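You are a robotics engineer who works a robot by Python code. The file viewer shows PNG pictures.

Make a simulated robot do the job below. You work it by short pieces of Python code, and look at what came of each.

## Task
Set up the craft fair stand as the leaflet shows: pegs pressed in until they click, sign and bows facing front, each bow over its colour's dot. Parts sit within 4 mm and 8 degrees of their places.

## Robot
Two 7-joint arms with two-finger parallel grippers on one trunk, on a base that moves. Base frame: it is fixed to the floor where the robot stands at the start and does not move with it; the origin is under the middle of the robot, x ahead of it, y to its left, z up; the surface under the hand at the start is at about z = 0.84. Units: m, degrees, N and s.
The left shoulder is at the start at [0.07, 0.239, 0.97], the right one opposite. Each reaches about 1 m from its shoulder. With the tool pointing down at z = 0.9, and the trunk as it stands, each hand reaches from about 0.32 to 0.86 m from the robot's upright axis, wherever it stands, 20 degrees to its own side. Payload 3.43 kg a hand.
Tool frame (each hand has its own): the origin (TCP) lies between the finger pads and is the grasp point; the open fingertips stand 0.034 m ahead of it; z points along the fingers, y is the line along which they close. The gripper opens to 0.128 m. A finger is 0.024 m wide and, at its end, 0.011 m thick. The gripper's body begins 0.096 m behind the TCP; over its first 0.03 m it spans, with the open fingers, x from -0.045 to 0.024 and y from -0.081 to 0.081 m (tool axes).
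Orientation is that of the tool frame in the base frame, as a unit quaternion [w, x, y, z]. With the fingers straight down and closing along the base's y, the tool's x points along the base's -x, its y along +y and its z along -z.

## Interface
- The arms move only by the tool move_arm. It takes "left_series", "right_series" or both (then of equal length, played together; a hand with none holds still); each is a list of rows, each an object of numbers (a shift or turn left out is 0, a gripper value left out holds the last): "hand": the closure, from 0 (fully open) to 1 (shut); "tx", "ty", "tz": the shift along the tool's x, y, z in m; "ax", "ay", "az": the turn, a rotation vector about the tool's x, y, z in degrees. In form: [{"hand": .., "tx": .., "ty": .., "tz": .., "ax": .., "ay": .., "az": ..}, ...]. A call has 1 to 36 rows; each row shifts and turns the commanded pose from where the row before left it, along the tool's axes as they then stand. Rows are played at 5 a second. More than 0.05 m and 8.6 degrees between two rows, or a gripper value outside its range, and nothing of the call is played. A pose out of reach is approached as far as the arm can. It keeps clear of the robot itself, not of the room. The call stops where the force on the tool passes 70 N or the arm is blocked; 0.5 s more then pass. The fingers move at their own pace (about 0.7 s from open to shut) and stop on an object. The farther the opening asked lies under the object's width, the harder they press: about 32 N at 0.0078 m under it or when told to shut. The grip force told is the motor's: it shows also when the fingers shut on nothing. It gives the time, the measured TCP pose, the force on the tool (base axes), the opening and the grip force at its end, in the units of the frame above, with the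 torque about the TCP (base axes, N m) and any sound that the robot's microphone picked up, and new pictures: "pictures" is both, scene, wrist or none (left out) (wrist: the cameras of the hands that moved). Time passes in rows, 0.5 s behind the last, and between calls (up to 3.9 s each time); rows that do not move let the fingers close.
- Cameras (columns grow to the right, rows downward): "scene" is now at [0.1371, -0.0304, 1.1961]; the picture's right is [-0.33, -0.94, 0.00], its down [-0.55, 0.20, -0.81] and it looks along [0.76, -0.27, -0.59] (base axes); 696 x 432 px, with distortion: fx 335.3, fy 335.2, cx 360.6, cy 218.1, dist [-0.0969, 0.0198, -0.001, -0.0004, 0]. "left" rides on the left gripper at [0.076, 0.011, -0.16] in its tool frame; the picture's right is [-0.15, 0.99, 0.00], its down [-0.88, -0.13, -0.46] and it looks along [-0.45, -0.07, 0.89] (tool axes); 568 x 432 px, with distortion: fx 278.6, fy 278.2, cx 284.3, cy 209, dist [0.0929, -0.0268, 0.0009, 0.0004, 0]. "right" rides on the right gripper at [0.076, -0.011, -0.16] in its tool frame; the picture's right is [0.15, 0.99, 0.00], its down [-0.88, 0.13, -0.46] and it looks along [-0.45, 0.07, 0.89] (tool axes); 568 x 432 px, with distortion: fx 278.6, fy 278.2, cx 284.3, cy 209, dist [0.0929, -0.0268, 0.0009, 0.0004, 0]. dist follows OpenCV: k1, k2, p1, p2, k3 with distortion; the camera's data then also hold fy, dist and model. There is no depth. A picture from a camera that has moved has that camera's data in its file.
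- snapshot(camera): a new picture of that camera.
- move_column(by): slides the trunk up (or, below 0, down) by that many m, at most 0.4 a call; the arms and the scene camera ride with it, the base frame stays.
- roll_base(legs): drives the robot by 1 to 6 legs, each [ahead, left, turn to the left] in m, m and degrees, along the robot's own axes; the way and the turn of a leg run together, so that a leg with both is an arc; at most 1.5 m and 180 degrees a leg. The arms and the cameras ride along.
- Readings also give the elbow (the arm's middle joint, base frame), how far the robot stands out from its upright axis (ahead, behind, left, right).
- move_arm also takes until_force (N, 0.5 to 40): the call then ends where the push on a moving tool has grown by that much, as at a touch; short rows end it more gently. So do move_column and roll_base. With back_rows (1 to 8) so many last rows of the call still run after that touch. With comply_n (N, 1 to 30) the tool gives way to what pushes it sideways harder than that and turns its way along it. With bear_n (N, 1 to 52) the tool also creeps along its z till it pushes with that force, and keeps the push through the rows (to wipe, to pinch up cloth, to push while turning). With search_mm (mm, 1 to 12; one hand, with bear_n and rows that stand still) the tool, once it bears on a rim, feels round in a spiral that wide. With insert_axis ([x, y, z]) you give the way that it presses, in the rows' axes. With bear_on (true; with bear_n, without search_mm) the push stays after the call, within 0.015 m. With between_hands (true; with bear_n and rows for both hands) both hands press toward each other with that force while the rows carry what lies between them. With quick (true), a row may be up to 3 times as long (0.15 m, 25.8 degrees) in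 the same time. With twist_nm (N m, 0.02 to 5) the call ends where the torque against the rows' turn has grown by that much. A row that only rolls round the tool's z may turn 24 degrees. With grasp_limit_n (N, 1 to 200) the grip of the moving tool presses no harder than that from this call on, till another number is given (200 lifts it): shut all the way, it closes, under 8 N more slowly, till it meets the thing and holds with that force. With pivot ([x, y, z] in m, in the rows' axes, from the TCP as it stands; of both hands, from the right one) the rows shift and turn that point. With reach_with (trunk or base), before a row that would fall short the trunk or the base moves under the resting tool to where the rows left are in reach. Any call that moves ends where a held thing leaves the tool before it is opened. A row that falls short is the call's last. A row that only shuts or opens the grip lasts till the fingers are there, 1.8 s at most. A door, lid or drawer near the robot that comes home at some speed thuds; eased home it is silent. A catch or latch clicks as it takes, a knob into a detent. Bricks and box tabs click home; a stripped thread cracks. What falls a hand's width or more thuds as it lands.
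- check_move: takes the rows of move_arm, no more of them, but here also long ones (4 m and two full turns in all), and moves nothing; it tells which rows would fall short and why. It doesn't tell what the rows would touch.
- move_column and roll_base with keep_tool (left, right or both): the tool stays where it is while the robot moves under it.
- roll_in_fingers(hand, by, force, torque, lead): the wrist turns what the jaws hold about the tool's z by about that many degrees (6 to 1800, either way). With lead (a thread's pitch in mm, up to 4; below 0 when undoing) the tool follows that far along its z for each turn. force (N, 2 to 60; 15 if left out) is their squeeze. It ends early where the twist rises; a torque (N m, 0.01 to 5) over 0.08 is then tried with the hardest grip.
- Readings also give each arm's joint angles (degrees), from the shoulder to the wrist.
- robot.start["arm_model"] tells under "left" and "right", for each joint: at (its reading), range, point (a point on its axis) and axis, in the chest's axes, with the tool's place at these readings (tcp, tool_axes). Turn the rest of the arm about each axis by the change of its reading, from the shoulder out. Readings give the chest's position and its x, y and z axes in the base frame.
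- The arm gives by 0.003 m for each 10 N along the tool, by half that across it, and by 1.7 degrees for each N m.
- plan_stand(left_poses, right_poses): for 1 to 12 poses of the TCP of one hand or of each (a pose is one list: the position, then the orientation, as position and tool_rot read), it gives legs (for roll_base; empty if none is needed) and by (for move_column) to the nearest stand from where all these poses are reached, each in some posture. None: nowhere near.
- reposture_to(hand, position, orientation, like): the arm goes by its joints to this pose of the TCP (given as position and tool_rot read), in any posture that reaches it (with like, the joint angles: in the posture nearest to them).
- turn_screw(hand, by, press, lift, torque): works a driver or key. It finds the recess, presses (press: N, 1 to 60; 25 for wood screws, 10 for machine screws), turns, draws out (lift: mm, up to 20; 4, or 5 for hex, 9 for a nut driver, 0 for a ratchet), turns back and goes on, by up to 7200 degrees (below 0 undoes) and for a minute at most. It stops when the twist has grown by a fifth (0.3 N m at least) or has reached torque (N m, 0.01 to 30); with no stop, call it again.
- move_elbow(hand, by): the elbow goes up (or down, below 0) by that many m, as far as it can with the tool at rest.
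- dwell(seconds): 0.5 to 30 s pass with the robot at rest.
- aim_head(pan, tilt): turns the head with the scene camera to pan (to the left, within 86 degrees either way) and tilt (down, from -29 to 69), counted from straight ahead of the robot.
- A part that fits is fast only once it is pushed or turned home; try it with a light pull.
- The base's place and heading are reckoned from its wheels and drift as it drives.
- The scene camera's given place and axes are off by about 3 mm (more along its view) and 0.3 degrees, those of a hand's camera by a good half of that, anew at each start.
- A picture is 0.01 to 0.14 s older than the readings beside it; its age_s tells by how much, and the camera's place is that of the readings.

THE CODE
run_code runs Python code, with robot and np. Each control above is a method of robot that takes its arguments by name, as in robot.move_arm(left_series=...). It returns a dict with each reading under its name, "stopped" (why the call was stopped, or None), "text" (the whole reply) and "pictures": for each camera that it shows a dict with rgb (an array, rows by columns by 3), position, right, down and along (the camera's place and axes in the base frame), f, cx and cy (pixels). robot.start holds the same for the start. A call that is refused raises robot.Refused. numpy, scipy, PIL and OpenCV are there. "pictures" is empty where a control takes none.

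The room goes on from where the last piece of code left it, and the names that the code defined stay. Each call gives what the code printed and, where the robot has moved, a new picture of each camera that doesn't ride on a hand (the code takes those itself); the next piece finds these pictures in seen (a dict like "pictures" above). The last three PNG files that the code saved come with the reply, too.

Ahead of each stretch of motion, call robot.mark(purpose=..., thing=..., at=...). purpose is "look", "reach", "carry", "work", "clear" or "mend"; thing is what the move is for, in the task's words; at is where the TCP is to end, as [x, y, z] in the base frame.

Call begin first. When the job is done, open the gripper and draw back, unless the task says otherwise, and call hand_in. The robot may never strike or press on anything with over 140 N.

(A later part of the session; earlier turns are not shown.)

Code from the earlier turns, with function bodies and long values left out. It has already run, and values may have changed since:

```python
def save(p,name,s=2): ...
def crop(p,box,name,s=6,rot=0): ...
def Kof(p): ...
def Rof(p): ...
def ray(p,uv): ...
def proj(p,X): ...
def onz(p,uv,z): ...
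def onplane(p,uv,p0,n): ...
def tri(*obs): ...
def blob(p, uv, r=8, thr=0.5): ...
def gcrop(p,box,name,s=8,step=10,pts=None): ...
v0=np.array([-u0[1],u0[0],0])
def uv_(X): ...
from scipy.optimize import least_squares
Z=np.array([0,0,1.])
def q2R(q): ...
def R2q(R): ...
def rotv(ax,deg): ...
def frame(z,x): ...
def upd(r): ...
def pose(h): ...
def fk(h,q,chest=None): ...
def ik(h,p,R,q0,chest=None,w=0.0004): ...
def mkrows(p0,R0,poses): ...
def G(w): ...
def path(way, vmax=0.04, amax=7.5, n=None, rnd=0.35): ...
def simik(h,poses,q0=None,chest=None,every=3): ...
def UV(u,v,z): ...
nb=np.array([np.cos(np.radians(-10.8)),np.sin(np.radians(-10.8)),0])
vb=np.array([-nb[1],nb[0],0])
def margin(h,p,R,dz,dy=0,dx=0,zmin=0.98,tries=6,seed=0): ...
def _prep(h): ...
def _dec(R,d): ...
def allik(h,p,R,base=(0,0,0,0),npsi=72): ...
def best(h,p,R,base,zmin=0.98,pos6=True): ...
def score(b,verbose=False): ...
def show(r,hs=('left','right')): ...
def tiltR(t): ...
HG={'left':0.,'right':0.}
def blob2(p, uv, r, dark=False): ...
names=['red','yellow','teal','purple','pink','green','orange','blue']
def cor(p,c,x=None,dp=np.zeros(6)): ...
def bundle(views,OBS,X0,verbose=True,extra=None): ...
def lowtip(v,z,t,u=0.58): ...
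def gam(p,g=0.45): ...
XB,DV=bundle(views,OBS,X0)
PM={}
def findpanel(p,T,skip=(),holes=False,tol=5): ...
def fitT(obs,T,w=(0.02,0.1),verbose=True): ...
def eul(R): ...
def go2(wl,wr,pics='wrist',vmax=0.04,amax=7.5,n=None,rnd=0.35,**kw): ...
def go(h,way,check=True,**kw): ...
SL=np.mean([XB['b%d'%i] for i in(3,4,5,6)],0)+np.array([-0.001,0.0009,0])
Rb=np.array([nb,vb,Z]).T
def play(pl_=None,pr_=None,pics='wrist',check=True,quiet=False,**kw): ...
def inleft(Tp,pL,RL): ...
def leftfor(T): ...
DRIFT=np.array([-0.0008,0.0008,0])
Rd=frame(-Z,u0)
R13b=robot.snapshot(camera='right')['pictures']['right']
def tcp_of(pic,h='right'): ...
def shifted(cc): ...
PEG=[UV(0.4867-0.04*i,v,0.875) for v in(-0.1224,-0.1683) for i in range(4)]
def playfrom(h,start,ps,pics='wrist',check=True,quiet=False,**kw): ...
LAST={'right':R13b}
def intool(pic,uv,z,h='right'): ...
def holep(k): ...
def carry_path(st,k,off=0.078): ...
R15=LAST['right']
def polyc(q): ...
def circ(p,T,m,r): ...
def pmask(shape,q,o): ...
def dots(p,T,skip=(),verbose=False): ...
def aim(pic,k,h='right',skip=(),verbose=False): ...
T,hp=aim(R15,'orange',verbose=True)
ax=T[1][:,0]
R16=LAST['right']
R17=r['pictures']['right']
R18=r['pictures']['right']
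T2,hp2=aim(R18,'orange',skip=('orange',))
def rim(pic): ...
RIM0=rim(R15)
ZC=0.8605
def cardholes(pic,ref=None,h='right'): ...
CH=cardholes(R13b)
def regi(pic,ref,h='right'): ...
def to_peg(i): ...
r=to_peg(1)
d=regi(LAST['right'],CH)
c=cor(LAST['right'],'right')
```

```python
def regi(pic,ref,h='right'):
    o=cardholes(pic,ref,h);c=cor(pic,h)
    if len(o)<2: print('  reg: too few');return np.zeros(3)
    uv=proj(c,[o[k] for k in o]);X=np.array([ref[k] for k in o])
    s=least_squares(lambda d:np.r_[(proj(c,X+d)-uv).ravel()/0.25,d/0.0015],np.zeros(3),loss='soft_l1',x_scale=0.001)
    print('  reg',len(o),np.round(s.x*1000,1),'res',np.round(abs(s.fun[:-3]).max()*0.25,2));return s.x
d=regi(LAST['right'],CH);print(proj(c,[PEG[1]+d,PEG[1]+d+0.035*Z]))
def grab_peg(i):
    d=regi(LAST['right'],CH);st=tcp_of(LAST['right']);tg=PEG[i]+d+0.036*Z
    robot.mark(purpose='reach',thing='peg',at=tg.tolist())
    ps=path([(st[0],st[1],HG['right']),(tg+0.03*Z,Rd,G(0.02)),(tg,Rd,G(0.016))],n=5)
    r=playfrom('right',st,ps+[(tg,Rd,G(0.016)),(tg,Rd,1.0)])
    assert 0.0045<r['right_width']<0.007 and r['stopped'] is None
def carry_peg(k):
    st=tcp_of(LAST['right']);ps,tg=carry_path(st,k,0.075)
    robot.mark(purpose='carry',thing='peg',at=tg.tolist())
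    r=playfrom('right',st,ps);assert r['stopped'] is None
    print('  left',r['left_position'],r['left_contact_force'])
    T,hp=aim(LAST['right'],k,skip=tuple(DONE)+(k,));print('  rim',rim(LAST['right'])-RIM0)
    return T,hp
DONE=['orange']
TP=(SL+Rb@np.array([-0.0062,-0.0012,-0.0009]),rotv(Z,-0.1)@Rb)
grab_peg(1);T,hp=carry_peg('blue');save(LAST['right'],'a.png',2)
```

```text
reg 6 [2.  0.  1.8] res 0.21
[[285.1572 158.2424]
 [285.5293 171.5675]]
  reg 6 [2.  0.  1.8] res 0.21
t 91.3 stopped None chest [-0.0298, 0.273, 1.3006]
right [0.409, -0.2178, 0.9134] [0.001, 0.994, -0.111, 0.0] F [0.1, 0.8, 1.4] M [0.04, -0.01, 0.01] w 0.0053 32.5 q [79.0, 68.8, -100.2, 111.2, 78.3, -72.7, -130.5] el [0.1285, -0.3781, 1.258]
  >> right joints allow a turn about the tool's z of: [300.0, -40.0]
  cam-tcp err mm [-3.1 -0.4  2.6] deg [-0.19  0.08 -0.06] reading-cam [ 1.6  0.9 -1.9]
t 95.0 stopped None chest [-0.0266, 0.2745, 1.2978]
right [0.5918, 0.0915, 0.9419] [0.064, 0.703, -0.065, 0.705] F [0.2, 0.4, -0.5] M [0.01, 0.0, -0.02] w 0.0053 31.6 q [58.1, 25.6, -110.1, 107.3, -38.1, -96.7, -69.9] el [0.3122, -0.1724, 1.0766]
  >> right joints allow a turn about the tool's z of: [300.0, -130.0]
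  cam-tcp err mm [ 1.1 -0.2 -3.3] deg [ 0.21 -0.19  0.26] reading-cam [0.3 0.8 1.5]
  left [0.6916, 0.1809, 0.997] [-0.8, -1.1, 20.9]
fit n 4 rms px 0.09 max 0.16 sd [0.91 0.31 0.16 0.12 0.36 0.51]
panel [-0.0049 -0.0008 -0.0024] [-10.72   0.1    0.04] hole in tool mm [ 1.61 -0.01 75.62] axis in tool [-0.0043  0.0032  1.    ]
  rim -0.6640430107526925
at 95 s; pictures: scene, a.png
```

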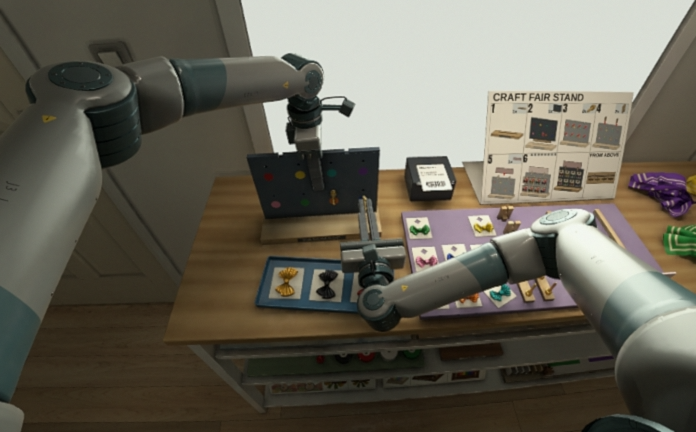

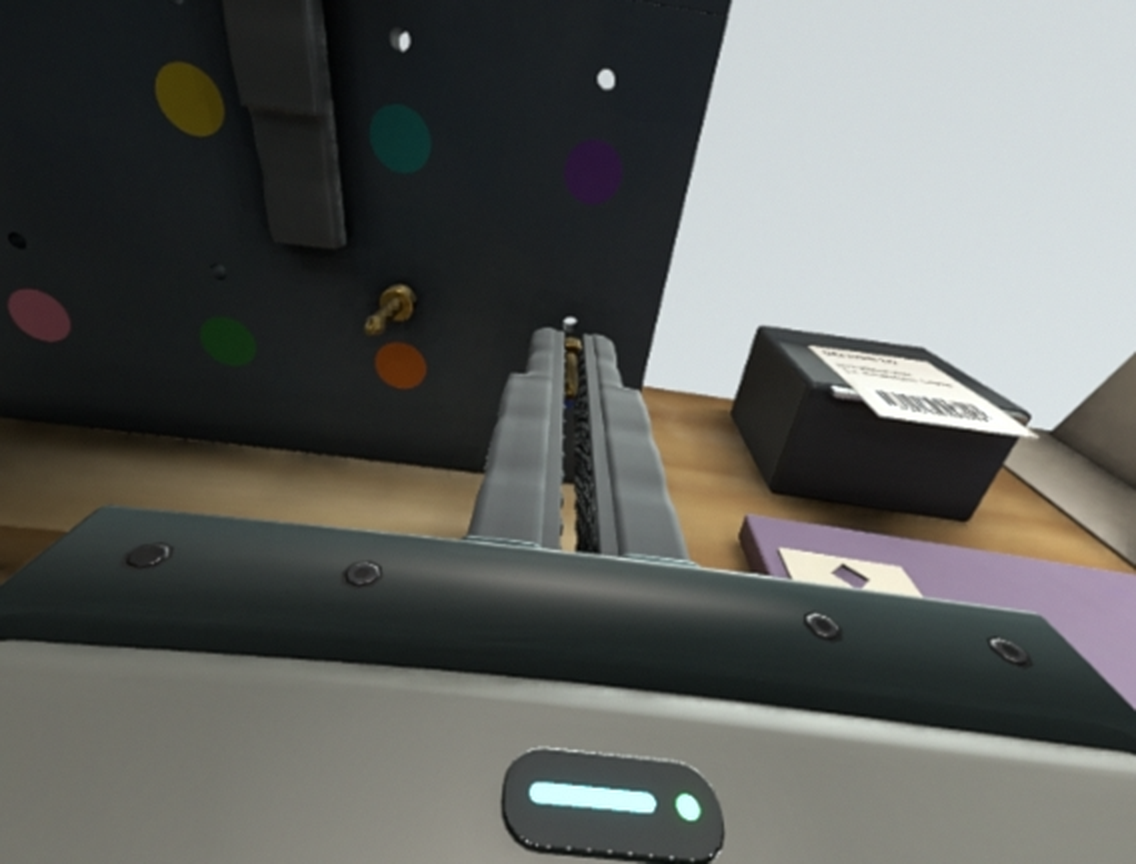

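```python
def feed_peg(k,T,hp):
    st=tcp_of(LAST['right']);ax=T[1][:,0];Rin=frame(ax,Z)
    xo=(0.6-0.6*(rim(LAST['right'])-RIM0))/1000;h0=hp-Rin@np.array([xo,-0.0001,0])
    ps=[(h0-d*ax,Rin,None) for d in [0.070,0.064,0.060,0.057,0.054,0.051,0.048,0.046,0.044,0.042]]
    robot.mark(purpose='carry',thing='peg',at=(h0-0.043*ax).tolist())
    r=playfrom('right',st,ps,until_force=6,quiet=True);print('  ',r['stopped'],r['right_contact_force'],[l for l in r['text'].split('\n') if 'heard' in l])
    T2,hp2=aim(LAST['right'],k,skip=(k,));p,R=tcp_of(LAST['right']);return (R.T@(hp2-p))[2]
def press_peg(k,f=15):
    p,R=tcp_of(LAST['right']);robot.mark(purpose='work',thing='peg',at=(p+0.004*R[:,2]).tolist())
    r=upd(robot.move_arm(right_series=[{'tz':0}]*6,bear_n=f,pictures='wrist'));LAST['right']=r['pictures']['right']
    hd=[l for l in r['text'].split('\n') if 'heard' in l];print('  press',r['right_contact_force'],r['left_contact_force'],hd)
    T2,hp2=aim(LAST['right'],k,skip=(k,));p,R=tcp_of(LAST['right']);return hd,(R.T@(hp2-p))[2]
def pull_peg(k):
    p,R=tcp_of(LAST['right']);robot.mark(purpose='work',thing='peg',at=(p-0.002*R[:,2]).tolist())
    r=upd(robot.move_arm(right_series=[{'tz':-0.0025}]*2+[{'tz':-0.0015}]*2+[{'tz':0}]*2,pictures='wrist'));LAST['right']=r['pictures']['right']
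    print('  pull',r['right_contact_force'],r['left_contact_force'],r['left_position'],[l for l in r['text'].split('\n') if 'heard' in l])
    T2,hp2=aim(LAST['right'],k,skip=(k,));p,R=tcp_of(LAST['right']);return np.array(r['right_contact_force'])@nb,(R.T@(hp2-p))[2]
def insert(k,T,hp):
    d=feed_peg(k,T,hp)
    if d>0.0505: print('NOT IN',d);return False
    hd,d1=press_peg(k)
    if not hd: print('NO CLICK',d1);return False
    f,d2=pull_peg(k);ok=abs(d2-d1)<0.0008;print('RESULT',k,round(f,1),d1,d2,ok)
    if ok: DONE.append(k)
    return ok
def carry_peg(k):
    st=tcp_of(LAST['right']);ps,tg=carry_path(st,k,0.075)
    robot.mark(purpose='carry',thing='peg',at=tg.tolist())
    r=playfrom('right',st,ps);assert r['stopped'] is None
    print('  left',r['left_position'],r['left_contact_force'])
    T,hp=aim(LAST['right'],k,skip=(k,));print('  rim',rim(LAST['right'])-RIM0)
    return T,hp
T,hp=aim(LAST['right'],'blue',skip=('blue',),verbose=True)
ok=insert('blue',T,hp)
```

```text
yellow [94.24 49.12] [1.08 2.49] 0.966
teal [199.87  68.98] [0.34 2.28] 0.961
purple [296.17  85.52] [-0.88  1.93] 0.965
green [113.59 170.23] [0.51 0.96] 0.961
orange [199.86 182.41] [-0.16  1.04] 0.971
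fit n 5 rms px 0.1 max 0.21 sd [0.77 0.26 0.16 0.12 0.34 0.43]
panel [-0.0051 -0.0008 -0.0024] [-10.83   0.15   0.04] hole in tool mm [ 1.6  -0.02 75.31] axis in tool [-0.0051  0.0051  1.    ]
  cam-tcp err mm [-8.6  1.6  1.6] deg [ 0.25  0.02 -0.28] reading-cam [2.6 0.6 1.1]
   stopped in row 9 (right hand): the force on the tool changed by as much as was asked; the commanded pose now lies on the row's line, as far along as the tool got [0.4, -1.1, -0.2] []
fit n 5 rms px 0.08 max 0.19 sd [0.64 0.24 0.14 0.1  0.29 0.38]
panel [-0.0064 -0.0012 -0.0016] [-10.77   0.08  -0.05] hole in tool mm [ 0.41 -0.04 49.5 ] axis in tool [ 0.0024 -0.0059  1.    ]
  press [-12.1, -1.1, 0.9] [3.4, -1.9, 18.2] ['heard: snap']
fit n 5 rms px 0.11 max 0.27 sd [0.62 0.23 0.14 0.1  0.28 0.44]
panel [-0.005   0.0006 -0.0004] [-10.38   0.03   0.09] hole in tool mm [ 2.06  0.1  44.25] axis in tool [ 0.0063 -0.0114  0.9999]
  pull [6.8, -0.5, -1.1] [-3.1, 0.8, 20.4] [0.6919, 0.1817, 0.9959] []
fit n 5 rms px 0.11 max 0.22 sd [0.63 0.23 0.14 0.1  0.29 0.4 ]
panel [-0.0045 -0.0008 -0.0005] [-10.59  -0.25  -0.05] hole in tool mm [ 1.41 -0.14 44.79] axis in tool [ 0.0108 -0.0073  0.9999]
RESULT blue 6.8 0.04425037706913946 0.04478626140941676 True
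at 100 s; pictures: scene
```

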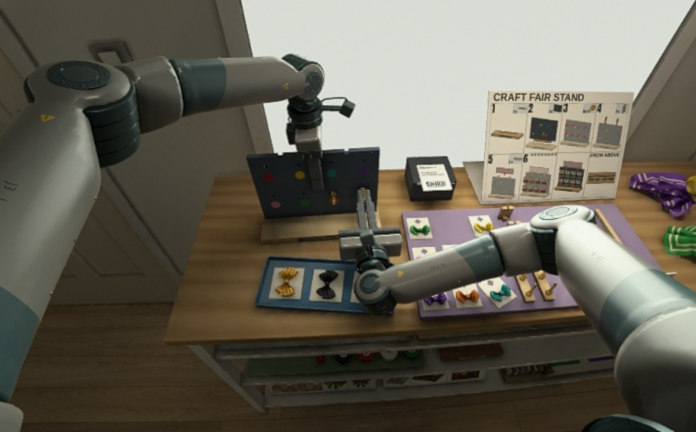

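```python
c=cor(R15,'right');T15=fitT(dots(c,TP,('orange',)),TP,verbose=False)
for a in[(232.5,28),(272.5,33),(234,76),(267,80),(234.5,135),(265,138)]:
    X=onplane(c,a,T15[0]-(0.016 if a[1]<78 else 0.01)*T15[1][:,0],T15[1][:,0]);print(np.round(T15[1].T@(X-T15[0])*1000,1))
def insert(k,T,hp):
    d=feed_peg(k,T,hp)
    if d>0.0512: print('NOT IN',d);return False
    hd,d1=press_peg(k)
    if not hd: print('NO CLICK',d1);return False
    f,d2=pull_peg(k);ok=abs(d2-d1)<0.0012;print('RESULT',k,round(f,1),d1,d2,ok)
    if ok: DONE.append(k)
    return ok
def cycle(i,k):
    print('=====',i,k)
    to_peg(i);grab_peg(i);T,hp=carry_peg(k)
    globals()['Tcur'],globals()['hcur']=T,hp
    return insert(k,T,hp)
ok=cycle(2,'green')
if ok: ok=cycle(3,'pink')
save(LAST['right'],'a.png',2)
```

```text
[-16.   12.2 170.5]
[-16.  -13.8 171.7]
[-16.   10.  143.2]
[-10.  -12.9 143.8]
[-10.    8.5 101.1]
[-10.  -15.9 102.4]
===== 2 green
t 105.4 stopped None chest [-0.0282, 0.2724, 1.298]
right [0.3685, -0.2088, 0.9602] [0.002, 0.994, -0.111, 0.003] F [-0.9, 0.8, 0.0] M [-0.02, 0.0, 0.02] w 0.0244 0.0 q [83.2, 74.7, -98.9, 121.4, 79.7, -77.8, -127.2] el [0.0919, -0.3911, 1.2773]
  >> right joints allow a turn about the tool's z of: [300.0, -40.0]
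  cam-tcp err mm [-3.6  0.6  2.1] deg [-0.26 -0.13 -0.06] reading-cam [ 2.6  0.1 -1.9]
  reg 3 [0.  0.8 2.4] res 0.26
t 107.4 stopped None chest [-0.0283, 0.2722, 1.298]
right [0.3714, -0.2078, 0.9122] [0.002, 0.994, -0.11, 0.0] F [0.2, -0.9, -0.3] M [-0.12, 0.0, 0.0] w 0.0053 31.8 q [78.0, 72.3, -100.5, 118.0, 75.7, -72.7, -126.9] el [0.1067, -0.3863, 1.2599]
  >> right joints allow a turn about the tool's z of: [300.0, -40.0]
  cam-tcp err mm [ 3.6 -1.2 -1.2] deg [-0.33 -0.04 -0.11] reading-cam [-1.7  2.1  0. ]
t 112.0 stopped None chest [-0.0265, 0.2757, 1.299]
right [0.615, 0.2341, 0.946] [0.064, 0.705, -0.065, 0.703] F [0.0, -0.9, 0.1] M [0.01, 0.02, -0.01] w 0.0053 31.7 q [60.8, 5.6, -112.6, 94.7, -28.5, -102.8, -69.6] el [0.3717, -0.0323, 1.0786]
  >> right joints allow a turn about the tool's z of: [280.0, -140.0]
  cam-tcp err mm [-4.8  2.9  0.8] deg [0.17 0.17 0.19] reading-cam [ 2.3 -1.   1.4]
  left [0.6922, 0.1816, 0.9959] [0.5, -1.5, 19.6]
fit n 7 rms px 0.1 max 0.32 sd [0.62 0.24 0.13 0.1  0.31 0.25]
panel [-0.0054 -0.0004 -0.0013] [-10.65  -0.16  -0.07] hole in tool mm [-1.04  1.26 80.68] axis in tool [0.0061 0.0007 1.    ]
  rim 1.8468888888888841
  cam-tcp err mm [-4.7  0.  -0.6] deg [ 0.14 -0.19  0.12] reading-cam [ 1.2 -1.   0.9]
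   stopped in row 10 (right hand): the force on the tool changed by as much as was asked; the commanded pose now lies on the row's line, as far along as the tool got [-0.3, 0.6, -1.3] []
fit n 7 rms px 0.13 max 0.41 sd [0.51 0.2  0.11 0.09 0.26 0.21]
panel [-0.0044 -0.0005 -0.0012] [-10.61  -0.19   0.05] hole in tool mm [ 0.16 -0.49 47.61] axis in tool [-0.0023  0.0014  1.    ]
  press [-13.3, 2.1, -0.3] [6.2, -3.9, 17.8] ['heard: snap']
fit n 7 rms px 0.12 max 0.37 sd [0.49 0.2  0.11 0.09 0.25 0.2 ]
panel [-0.0044 -0.0007 -0.0018] [-10.65   0.06   0.01] hole in tool mm [ 0.03 -0.33 43.03] axis in tool [-0.0044  0.0033  1.    ]
  pull [3.8, 1.7, -1.5] [-0.6, -1.0, 19.6] [0.6934, 0.1813, 0.9958] []
fit n 7 rms px 0.13 max 0.38 sd [0.49 0.2  0.11 0.09 0.25 0.2 ]
panel [-0.0061 -0.0003 -0.0015] [-10.62  -0.14   0.08] hole in tool mm [-0.43 -0.52 43.07] axis in tool [-0.0002  0.005   1.    ]
RESULT green 3.4 0.04302618463059624 0.043065356703095636 True
===== 3 pink
t 123.1 stopped None chest [-0.0276, 0.2728, 1.2987]
right [0.3288, -0.1979, 0.9644] [0.002, 0.993, -0.115, 0.0] F [0.4, -0.7, 0.9] M [-0.01, -0.01, -0.01] w 0.0233 0.0 q [74.5, 78.3, -90.1, 127.9, 77.7, -80.1, -124.0] el [0.0625, -0.3951, 1.2672]
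  >> right joints allow a turn about the tool's z of: [290.0, -40.0]
  cam-tcp err mm [-1.8  1.1  4.1] deg [-0.23  0.09 -0.53] reading-cam [0.2 1.6 0.3]
  reg 3 [ 0.9 -0.7  2.3] res 0.82
t 125.0 stopped None chest [-0.028, 0.2731, 1.3001]
right [0.3324, -0.2002, 0.9121] [0.001, 0.994, -0.112, 0.002] F [-0.9, -1.5, -0.2] M [-0.01, 0.03, -0.01] w 0.0053 31.0 q [70.8, 76.2, -94.5, 124.3, 72.3, -73.8, -124.2] el [0.0751, -0.3935, 1.2518]
  >> right joints allow a turn about the tool's z of: [300.0, -40.0]
  cam-tcp err mm [ 1.   0.8 -0.4] deg [-0.15 -0.08 -0.15] reading-cam [ 0.   0.3 -0.8]
t 129.9 stopped None chest [-0.0262, 0.2756, 1.2983]
right [0.6307, 0.3057, 0.944] [0.065, 0.704, -0.066, 0.704] F [0.5, 0.1, 0.0] M [0.0, 0.02, 0.03] w 0.0053 31.5 q [61.9, -4.6, -114.5, 84.0, -22.9, -102.1, -67.3] el [0.3785, 0.0439, 1.0851]
  >> right joints allow a turn about the tool's z of: [270.0, -130.0]
  cam-tcp err mm [-2.7  2.1 -0.3] deg [ 0.08 -0.06  0.28] reading-cam [2.2 0.7 0.5]
  left [0.6934, 0.1813, 0.9957] [0.8, -0.9, 19.3]
fit n 6 rms px 0.09 max 0.2 sd [0.74 0.4  0.16 0.13 0.36 0.29]
panel [-0.0047 -0.0008 -0.0011] [-10.68  -0.41  -0.01] hole in tool mm [-0.    1.5  78.59] axis in tool [0.0065 0.0028 1.    ]
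  rim 3.2102831050228247
  cam-tcp err mm [-6.9  0.7 -1.5] deg [-0.02 -0.36  0.42] reading-cam [3.  0.4 1.9]
   stopped in row 10 (right hand): the force on the tool changed by as much as was asked; the commanded pose now lies on the row's line, as far along as the tool got [0.8, 1.9, 1.1] []
fit n 6 rms px 0.1 max 0.21 sd [0.62 0.35 0.14 0.11 0.3  0.25]
panel [-0.0057 -0.0006 -0.0021] [-10.73  -0.41  -0.04] hole in tool mm [-1.19 -0.64 47.99] axis in tool [-0.0063  0.0082  0.9999]
  press [-12.7, 2.6, 1.8] [5.2, -3.5, 16.8] ['heard: snap']
fit n 5 rms px 0.08 max 0.13 sd [0.6  0.38 0.15 0.13 0.28 0.37]
panel [-0.0049  0.0005 -0.0004] [-10.97  -0.15   0.03] hole in tool mm [-0.41 -0.39 43.39] axis in tool [-0.006   0.0064  1.    ]
  pull [1.4, 1.5, -1.6] [0.2, -1.6, 19.8] [0.6931, 0.1818, 0.9958] []
fit n 5 rms px 0.09 max 0.18 sd [0.61 0.38 0.15 0.13 0.3  0.37]
panel [-0.0051  0.0005 -0.0004] [-11.01  -0.4    0.04] hole in tool mm [-0.47 -0.5  43.44] axis in tool [-0.0006  0.0081  1.    ]
RESULT pink 1.1 0.04338925118655214 0.04344123646849274 True
at 136 s; pictures: scene, a.png
```

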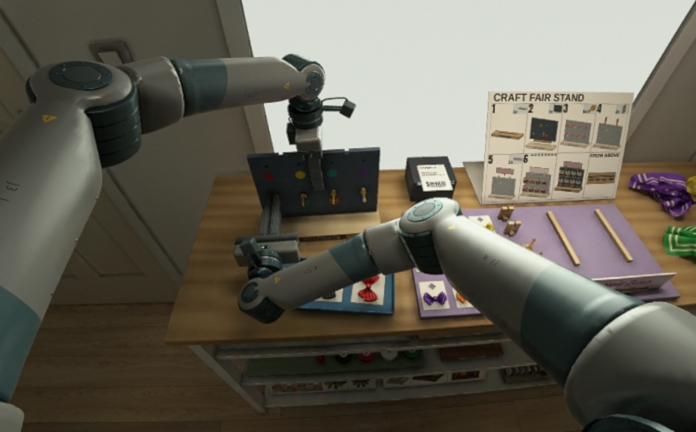

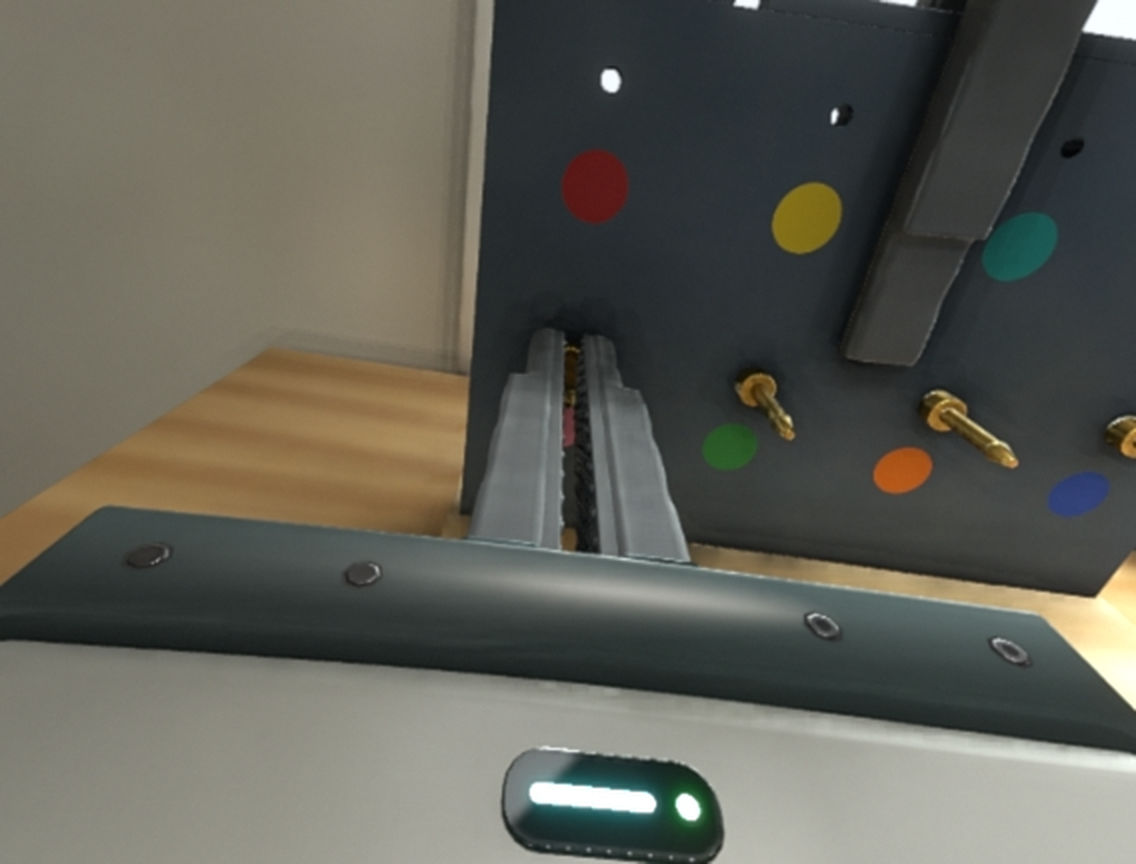

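```python
p,R=tcp_of(LAST['right']);robot.mark(purpose='work',thing='peg',at=(p-0.001*R[:,2]).tolist())
r=upd(robot.move_arm(right_series=[{'tz':-0.0015},{'tz':0},{'tz':0}],pictures='wrist'));LAST['right']=r['pictures']['right'];print(r['right_contact_force'])
T2,hp2=aim(LAST['right'],'pink',skip=('pink',))
def pull_peg(k):
    p,R=tcp_of(LAST['right']);robot.mark(purpose='work',thing='peg',at=(p-0.002*R[:,2]).tolist())
    r=upd(robot.move_arm(right_series=[{'tz':-0.0028}]*2+[{'tz':-0.0016}]*2+[{'tz':0}]*2,pictures='wrist'));LAST['right']=r['pictures']['right']
    print('  pull',r['right_contact_force'],r['left_contact_force'],r['left_position'],[l for l in r['text'].split('\n') if 'heard' in l])
    T2,hp2=aim(LAST['right'],k,skip=(k,));p,R=tcp_of(LAST['right']);return np.array(r['right_contact_force'])@nb,(R.T@(hp2-p))[2]
def to_peg(i):
    st=tcp_of(LAST['right']);p,R=st;tg=PEG[i]+0.085*Z;back=p-0.055*R[:,2]
    mid=0.5*back+0.5*tg;mid[2]=max(mid[2],1.0)
    ps=[(p,R,G(0.013)),(p,R,G(0.013))]+path([(p,R,G(0.013)),(back,R,G(0.013)),(mid,rotv(vb,45)@R,G(0.024)),(tg+0.015*Z,Rd,G(0.024)),(tg,Rd,G(0.024))],rnd=0.4)
    robot.mark(purpose='reach',thing='peg',at=tg.tolist())
    return playfrom('right',st,ps)
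TP=(SL+Rb@np.array([-0.0051,-0.0005,-0.0012]),rotv(vb,-0.15)@rotv(Z,0.05)@Rb)
if abs((R.T@(hp2-p))[2]-0.0434)<0.003:
    to_peg(4);grab_peg(4);T,hp=carry_peg('purple');save(LAST['right'],'a.png',2)
```

```text
[4.6, 1.1, -1.8]
fit n 6 rms px 0.11 max 0.24 sd [0.59 0.34 0.14 0.11 0.3  0.24]
panel [-0.0056  0.0002 -0.0006] [-10.89  -0.53   0.05] hole in tool mm [-0.69 -0.67 43.19] axis in tool [0.0028 0.0058 1.    ]
t 142.7 stopped None chest [-0.0275, 0.2725, 1.2976]
right [0.4374, -0.2721, 0.9629] [0.001, 0.994, -0.11, 0.0] F [0.2, 0.3, 0.2] M [-0.05, -0.02, -0.02] w 0.0242 0.1 q [82.5, 70.1, -95.7, 103.1, 84.3, -78.2, -141.4] el [0.1244, -0.3822, 1.273]
  >> right joints allow a turn about the tool's z of: [310.0, -30.0]
  cam-tcp err mm [1.2 0.4 2.7] deg [-0.16 -0.04 -0.08] reading-cam [-1.1 -0.5  0.2]
  reg 5 [2.2 0.6 1.8] res 0.31
t 144.7 stopped None chest [-0.0274, 0.2724, 1.2973]
right [0.4388, -0.272, 0.9126] [0.0, 0.994, -0.11, -0.001] F [0.9, -0.4, 0.1] M [-0.02, 0.0, 0.02] w 0.0052 31.7 q [79.6, 68.3, -99.5, 100.5, 82.4, -71.9, -141.5] el [0.1345, -0.382, 1.2624]
  >> right joints allow a turn about the tool's z of: [310.0, -30.0]
  cam-tcp err mm [-0.3  0.3 -0.2] deg [-0.04 -0.05  0.  ] reading-cam [-0.5 -1.   0. ]
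t 148.8 stopped None chest [-0.0267, 0.2755, 1.2996]
right [0.5893, 0.0907, 1.0329] [0.065, 0.705, -0.065, 0.703] F [-0.3, -0.1, -0.2] M [0.01, -0.03, -0.01] w 0.0052 31.6 q [63.0, 28.3, -104.6, 119.1, -32.8, -99.9, -79.3] el [0.3246, -0.1917, 1.1124]
  >> right joints allow a turn about the tool's z of: [320.0, -130.0]
  cam-tcp err mm [-2.6 -1.1 -1.2] deg [0.06 0.08 0.09] reading-cam [0.5 0.4 0.6]
  left [0.6931, 0.1818, 0.9958] [1.2, 0.4, 18.8]
fit n 3 rms px 0.18 max 0.33 sd [1.61 0.65 0.79 0.22 0.51 0.51]
panel [-0.0027  0.0002 -0.0006] [-10.67  -0.61   0.23] hole in tool mm [ 1.48 -1.38 78.58] axis in tool [ 0.0123 -0.0006  0.9999]
  rim 0.952285714285722
at 149 s; pictures: scene, a.png
```

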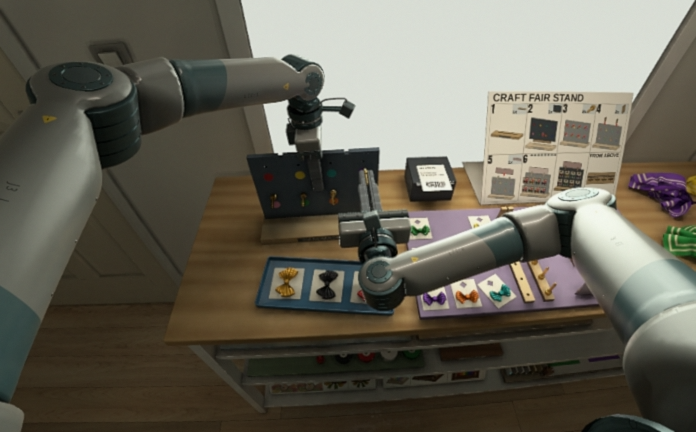

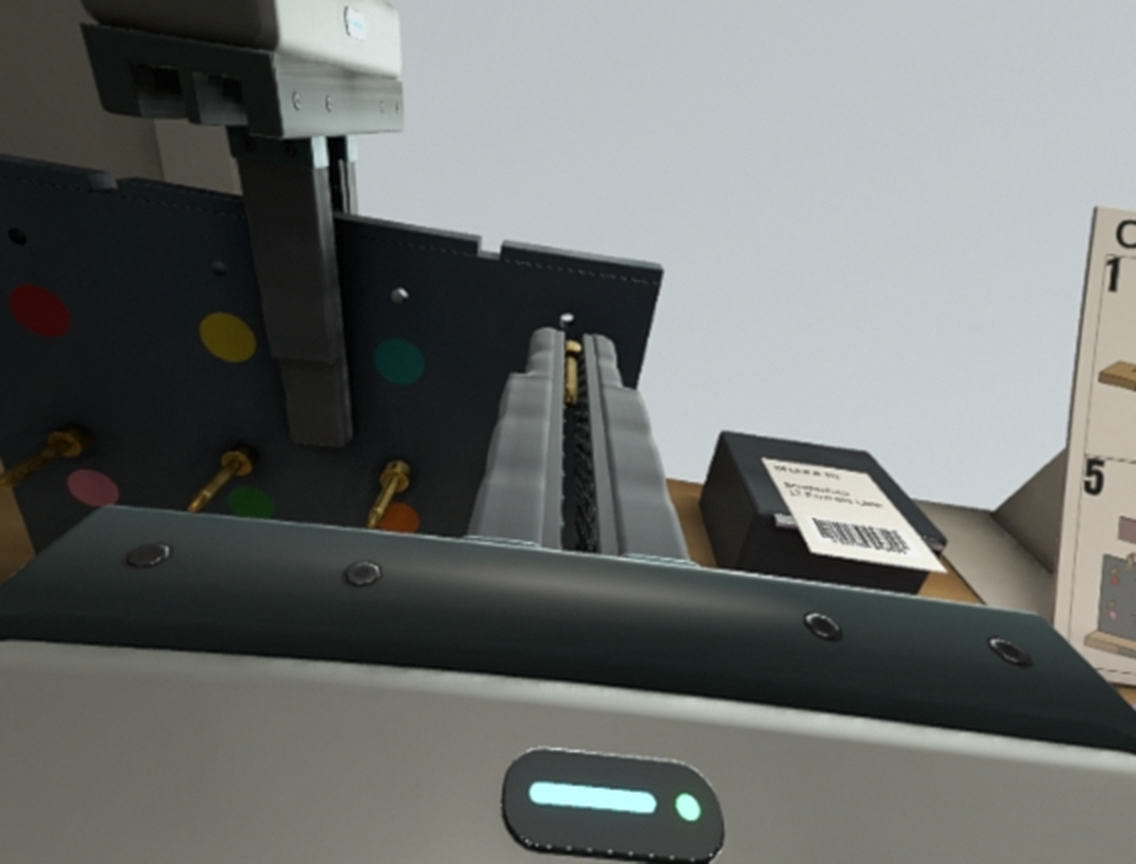

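```python
def spot(pic,uv):
    a=pic['rgb'].astype(float).mean(2);u,v=int(round(uv[0])),int(round(uv[1]-2));w=a[v-5:v+5,u-5:u+6]
    if w.max()-np.median(w)<80: return None
    wt=np.clip((w-0.55*w.max()-0.45*np.percentile(w,20))/w.max(),0,1);ys,xs=np.mgrid[v-5:v+5,u-5:u+6]
    return np.array([(xs*wt).sum(),(ys*wt).sum()])/wt.sum()
uv=proj(cor(R15,'right'),T15[0]+T15[1]@PM['horange'])[0];SPOT=spot(R15,uv)-uv;print(SPOT)
def aim(pic,k,h='right',skip=(),verbose=False,usespot=False):
    c=cor(pic,h);o=dots(c,TP,skip,verbose);T=fitT(o,TP,w=(0.003,0.005),verbose=False)
    if usespot:
        uv=proj(c,T[0]+T[1]@PM['h'+k])[0];s=spot(pic,uv);print('  spot',None if s is None else s-SPOT-uv)
        if s is not None and np.linalg.norm(s-SPOT-uv)<2: o+=[(c,'h'+k,s-SPOT)]*2;T=fitT(o,TP,w=(0.003,0.005),verbose=False)
    p,R=tcp_of(pic,h);hp=T[0]+T[1]@PM['h'+k]
    print('  n',len(o),'panel',Rb.T@(T[0]-SL),eul(T[1]),'hole in tool mm',np.round(R.T@(hp-p)*1000,2))
    return T,hp
T,hp=aim(LAST['right'],'purple',skip=('purple',),usespot=True)
gcrop(gam(LAST['right'],0.7),(262,145,312,210),'a.png',14,pts=proj(cor(LAST['right'],'right'),[hp]))
```

```text
[-0.1033 -2.2369]
  spot [ 0.2333 -0.018 ]
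  n 5 panel [-0.0036 -0.0002 -0.0005] [-10.76  -0.3    0.11] hole in tool mm [ 1.81 -1.36 78.44]
at 149 s; pictures: a.png
```

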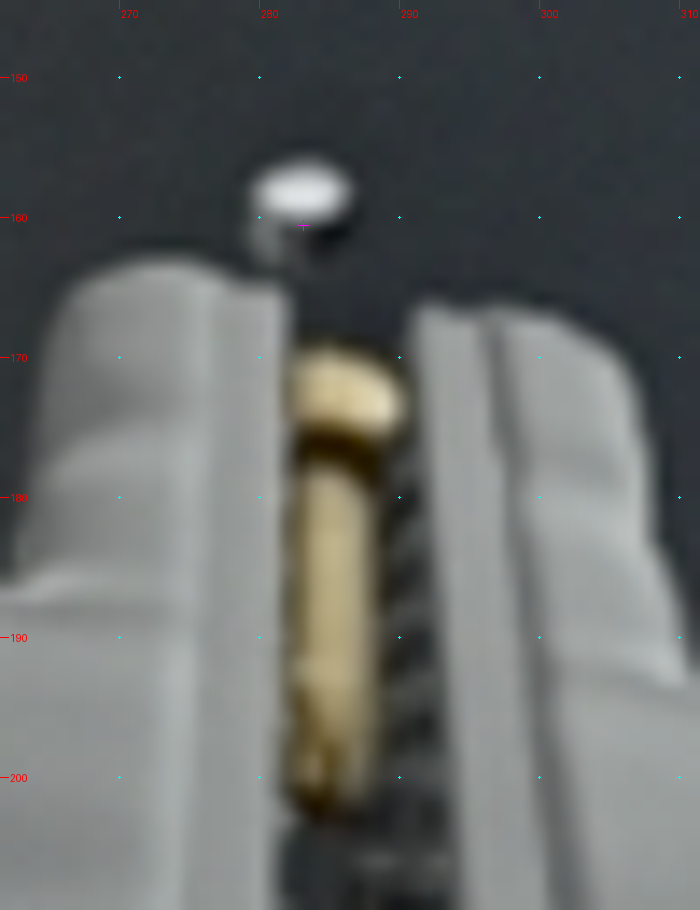

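```python
def carry_peg(k):
    st=tcp_of(LAST['right']);ps,tg=carry_path(st,k,0.075)
    robot.mark(purpose='carry',thing='peg',at=tg.tolist())
    r=playfrom('right',st,ps);assert r['stopped'] is None
    print('  left',r['left_position'],r['left_contact_force'])
    T,hp=aim(LAST['right'],k,skip=(k,),usespot=True);print('  rim',rim(LAST['right'])-RIM0)
    return T,hp
ok=insert('purple',T,hp)
if ok: ok=cycle(5,'teal')
save(LAST['right'],'a.png',2)
```

```text
cam-tcp err mm [-11.4   0.9  -1.4] deg [0.03 0.   0.1 ] reading-cam [2.1 0.2 1.1]
   stopped in row 8 (right hand): the force on the tool changed by as much as was asked; the commanded pose now lies on the row's line, as far along as the tool got [-1.1, 0.7, -0.3] []
  n 2 panel [-0.0051 -0.0017 -0.001 ] [-10.74  -0.15   0.01] hole in tool mm [ 0.95 -0.1  52.4 ]
NOT IN 0.052400317435470856
at 151 s; pictures: scene, a.png
```

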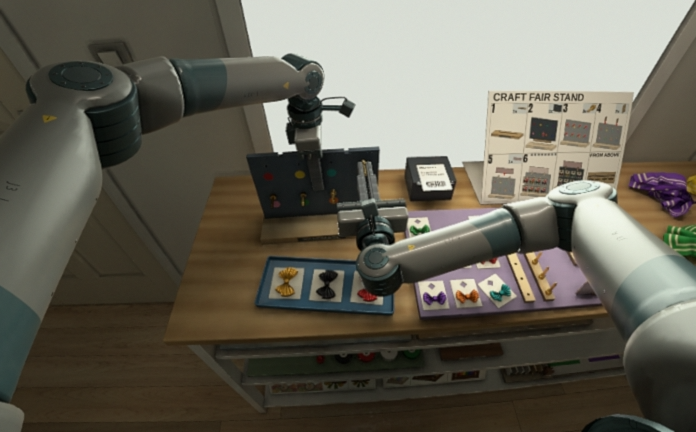

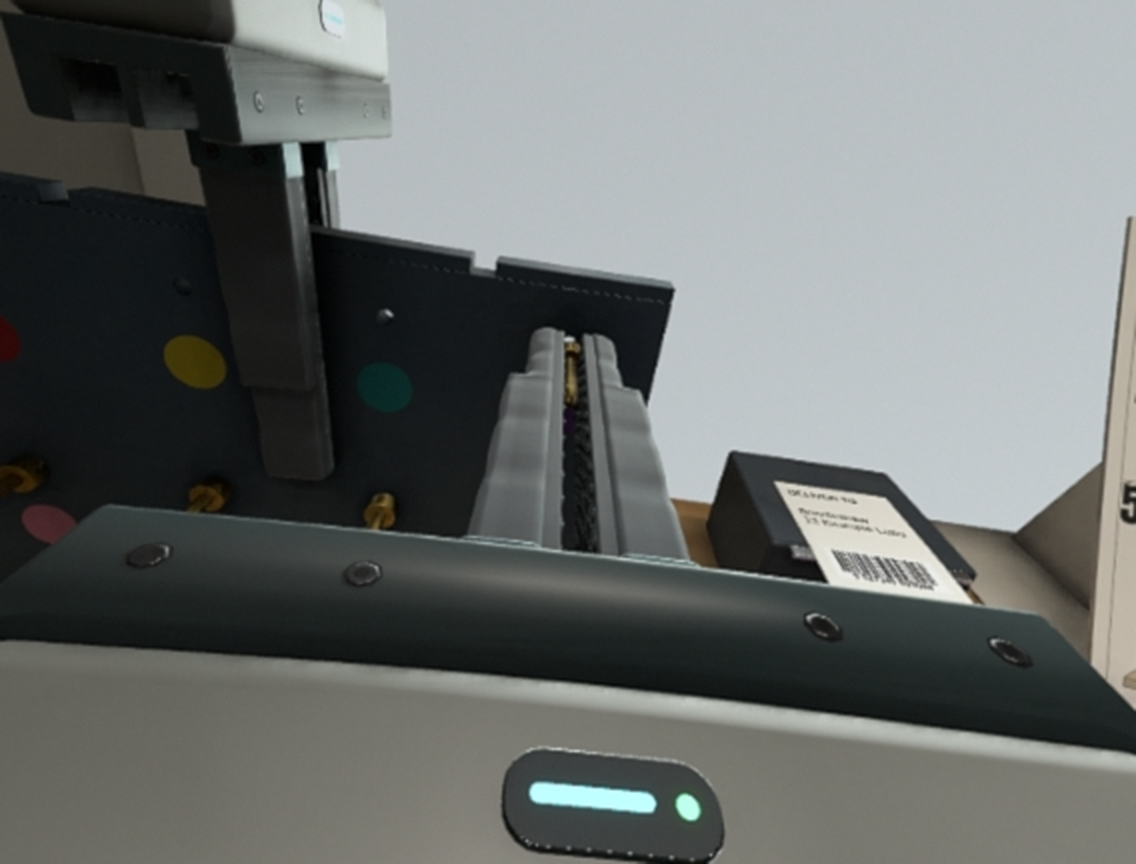

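```python
gcrop(gam(LAST['right'],0.7),(262,145,312,210),'a.png',14)
p,R=tcp_of(LAST['right']);robot.mark(purpose='mend',thing='peg',at=(p+0.006*R[:,2]).tolist())
rows=[{'tx':0.0011,'tz':-0.001},{'tz':0.001},{'tz':0.002},{'tz':0.002},{'tz':0.002},{'tz':0.002},{'tz':0.002}]
r=upd(robot.move_arm(right_series=rows,until_force=6,pictures='wrist'));LAST['right']=r['pictures']['right'];show(r,('right',))
T2,hp2=aim(LAST['right'],'purple',skip=('purple',))
gcrop(gam(LAST['right'],0.7),(262,145,312,210),'b.png',14)
```

```text
t 153.2 stopped stopped in row 7 (right hand): the force on the tool changed by as much as was asked; the commanded pose now lies on the row's line, as far along as the tool got chest [-0.0256, 0.2751, 1.297]
right [0.62, 0.086, 1.0349] [0.066, 0.703, -0.065, 0.705] F [0.1, 0.2, -0.8] M [0.02, 0.08, 0.02] w 0.0052 32.3 q [64.8, 28.1, -103.7, 115.0, -30.8, -95.9, -77.8] el [0.3288, -0.1906, 1.1243]
  >> right joints allow a turn about the tool's z of: [310.0, -130.0]
  >> stopped in row 7 (right hand): the force on the tool changed by as much as was asked; the commanded pose now lies on the row's line, as far along as the tool got
  n 2 panel [-0.0047 -0.0016 -0.0008] [-10.76  -0.14   0.06] hole in tool mm [-0.52  0.01 47.01]
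at 153 s; pictures: scene, a.png, b.png
```

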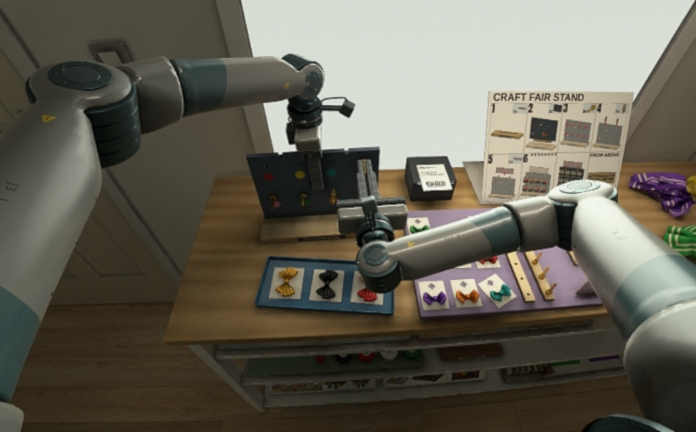

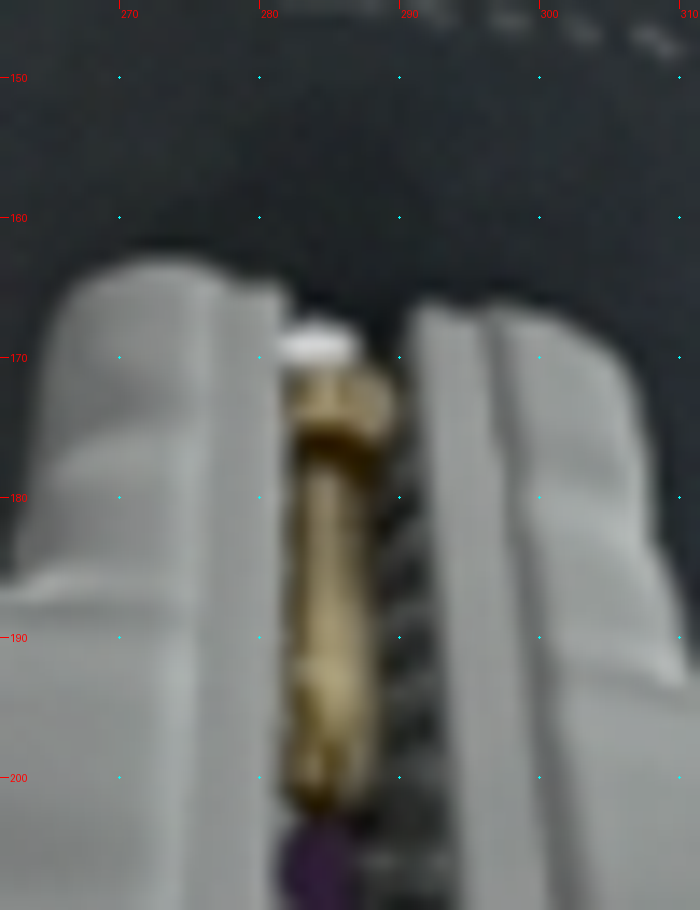

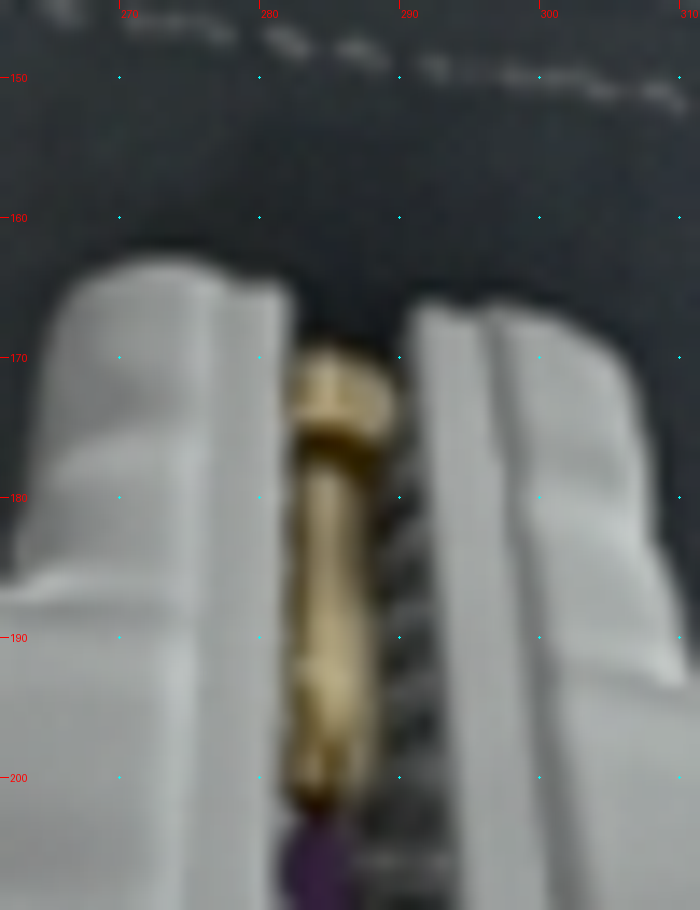

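```python
def finish(k):
    hd,d1=press_peg(k)
    if not hd: print('NO CLICK',d1);return False
    f,d2=pull_peg(k);ok=abs(d2-d1)<0.0015;print('RESULT',k,round(f,1),d1,d2,ok)
    if ok: DONE.append(k)
    return ok
def feed_peg(k,T,hp):
    st=tcp_of(LAST['right']);ax=T[1][:,0];Rin=frame(ax,Z)
    xo=(0.35-0.55*(rim(LAST['right'])-RIM0))/1000;h0=hp-Rin@np.array([xo,-0.0002,0])
    ps=[(h0-d*ax,Rin,None) for d in [0.070,0.064,0.060,0.057,0.054,0.051,0.048,0.046,0.044,0.042]]
    robot.mark(purpose='carry',thing='peg',at=(h0-0.043*ax).tolist())
    r=playfrom('right',st,ps,until_force=6,quiet=True);print('  ',r['stopped'],r['right_contact_force'],[l for l in r['text'].split('\n') if 'heard' in l])
    T2,hp2=aim(LAST['right'],k,skip=(k,));p,R=tcp_of(LAST['right']);return (R.T@(hp2-p))[2]
ok=finish('purple')
if ok: ok=cycle(5,'teal')
save(LAST['right'],'a.png',2)
```

```text
press [-11.1, 0.7, 0.3] [9.7, -3.5, 16.8] ['heard: snap']
  n 2 panel [-0.0033 -0.0011 -0.0003] [-10.74  -0.11  -0.03] hole in tool mm [-0.39  0.18 41.91]
  pull [1.8, 0.7, -0.2] [-1.1, 0.6, 19.2] [0.692, 0.1815, 0.9946] []
  n 2 panel [-0.0062 -0.0011 -0.0012] [-10.71  -0.17  -0.02] hole in tool mm [-0.82 -0.04 42.89]
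RESULT purple 1.6 0.04191163271273895 0.04288981606695925 True
===== 5 teal
t 161.0 stopped None chest [-0.028, 0.2724, 1.2979]
right [0.3989, -0.2631, 0.9613] [0.001, 0.993, -0.114, 0.0] F [0.5, 0.4, 0.4] M [-0.02, 0.0, 0.02] w 0.0245 0.1 q [84.1, 74.3, -98.6, 110.4, 83.1, -77.2, -137.8] el [0.0956, -0.3917, 1.2788]
  >> right joints allow a turn about the tool's z of: [310.0, -30.0]
  cam-tcp err mm [ 0.5 -1.6  1.8] deg [-0.29  0.06 -0.41] reading-cam [ 0.1  1.6 -0.5]
  reg 4 [ 1.1 -1.6  1.5] res 0.6
t 162.9 stopped None chest [-0.0279, 0.2724, 1.2979]
right [0.4002, -0.2626, 0.9129] [0.0, 0.994, -0.111, -0.001] F [0.7, 0.0, 0.0] M [-0.02, -0.04, 0.02] w 0.0055 31.9 q [79.0, 72.7, -99.9, 108.0, 80.1, -71.7, -137.9] el [0.1023, -0.3867, 1.2613]
  >> right joints allow a turn about the tool's z of: [310.0, -30.0]
  cam-tcp err mm [-0.4  2.1  1. ] deg [-0.02  0.19 -0.07] reading-cam [ 1.2 -0.  -0.6]
t 167.1 stopped None chest [-0.026, 0.2746, 1.2981]
right [0.6031, 0.1638, 1.0361] [0.062, 0.704, -0.066, 0.704] F [0.2, -0.2, -0.1] M [0.01, 0.01, 0.02] w 0.0055 32.1 q [62.1, 18.4, -102.1, 113.5, -31.4, -102.6, -82.4] el [0.3516, -0.1238, 1.0958]
  >> right joints allow a turn about the tool's z of: [290.0, -140.0]
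  cam-tcp err mm [-4.5  0.6 -0.1] deg [ 0.36 -0.02  0.21] reading-cam [2.8 1.1 2.7]
  left [0.6923, 0.1814, 0.9946] [1.3, -1.3, 18.4]
  spot [-0.0194 -0.04  ]
  n 5 panel [-0.0056 -0.0014 -0.0029] [-10.82  -0.16   0.03] hole in tool mm [-1.52  0.99 79.01]
  rim -0.9429469696969761
  cam-tcp err mm [-5.8  1.9  1.7] deg [-0.14 -0.32 -0.2 ] reading-cam [2.1 0.1 0.4]
   stopped in row 10 (right hand): the force on the tool changed by as much as was asked; the commanded pose now lies on the row's line, as far along as the tool got [-1.7, 0.1, 0.8] []
  n 3 panel [-0.0048 -0.0004 -0.0005] [-10.84  -0.14   0.06] hole in tool mm [ 1.26 -0.41 48.91]
  press [-9.3, 2.4, -0.1] [7.7, -2.7, 17.3] ['heard: snap']
  n 3 panel [-0.0034 -0.0005 -0.0028] [-10.84  -0.12   0.02] hole in tool mm [ 1.67 -0.42 44.06]
  pull [6.0, -0.1, 0.6] [-2.6, 0.1, 19.7] [0.6929, 0.1807, 0.9952] []
  n 3 panel [-0.0058 -0.0018 -0.0017] [-10.82  -0.17   0.01] hole in tool mm [ 1.49 -0.47 44.71]
RESULT teal 5.9 0.044060776709698914 0.044710407989874724 True
at 173 s; pictures: scene, a.png
```

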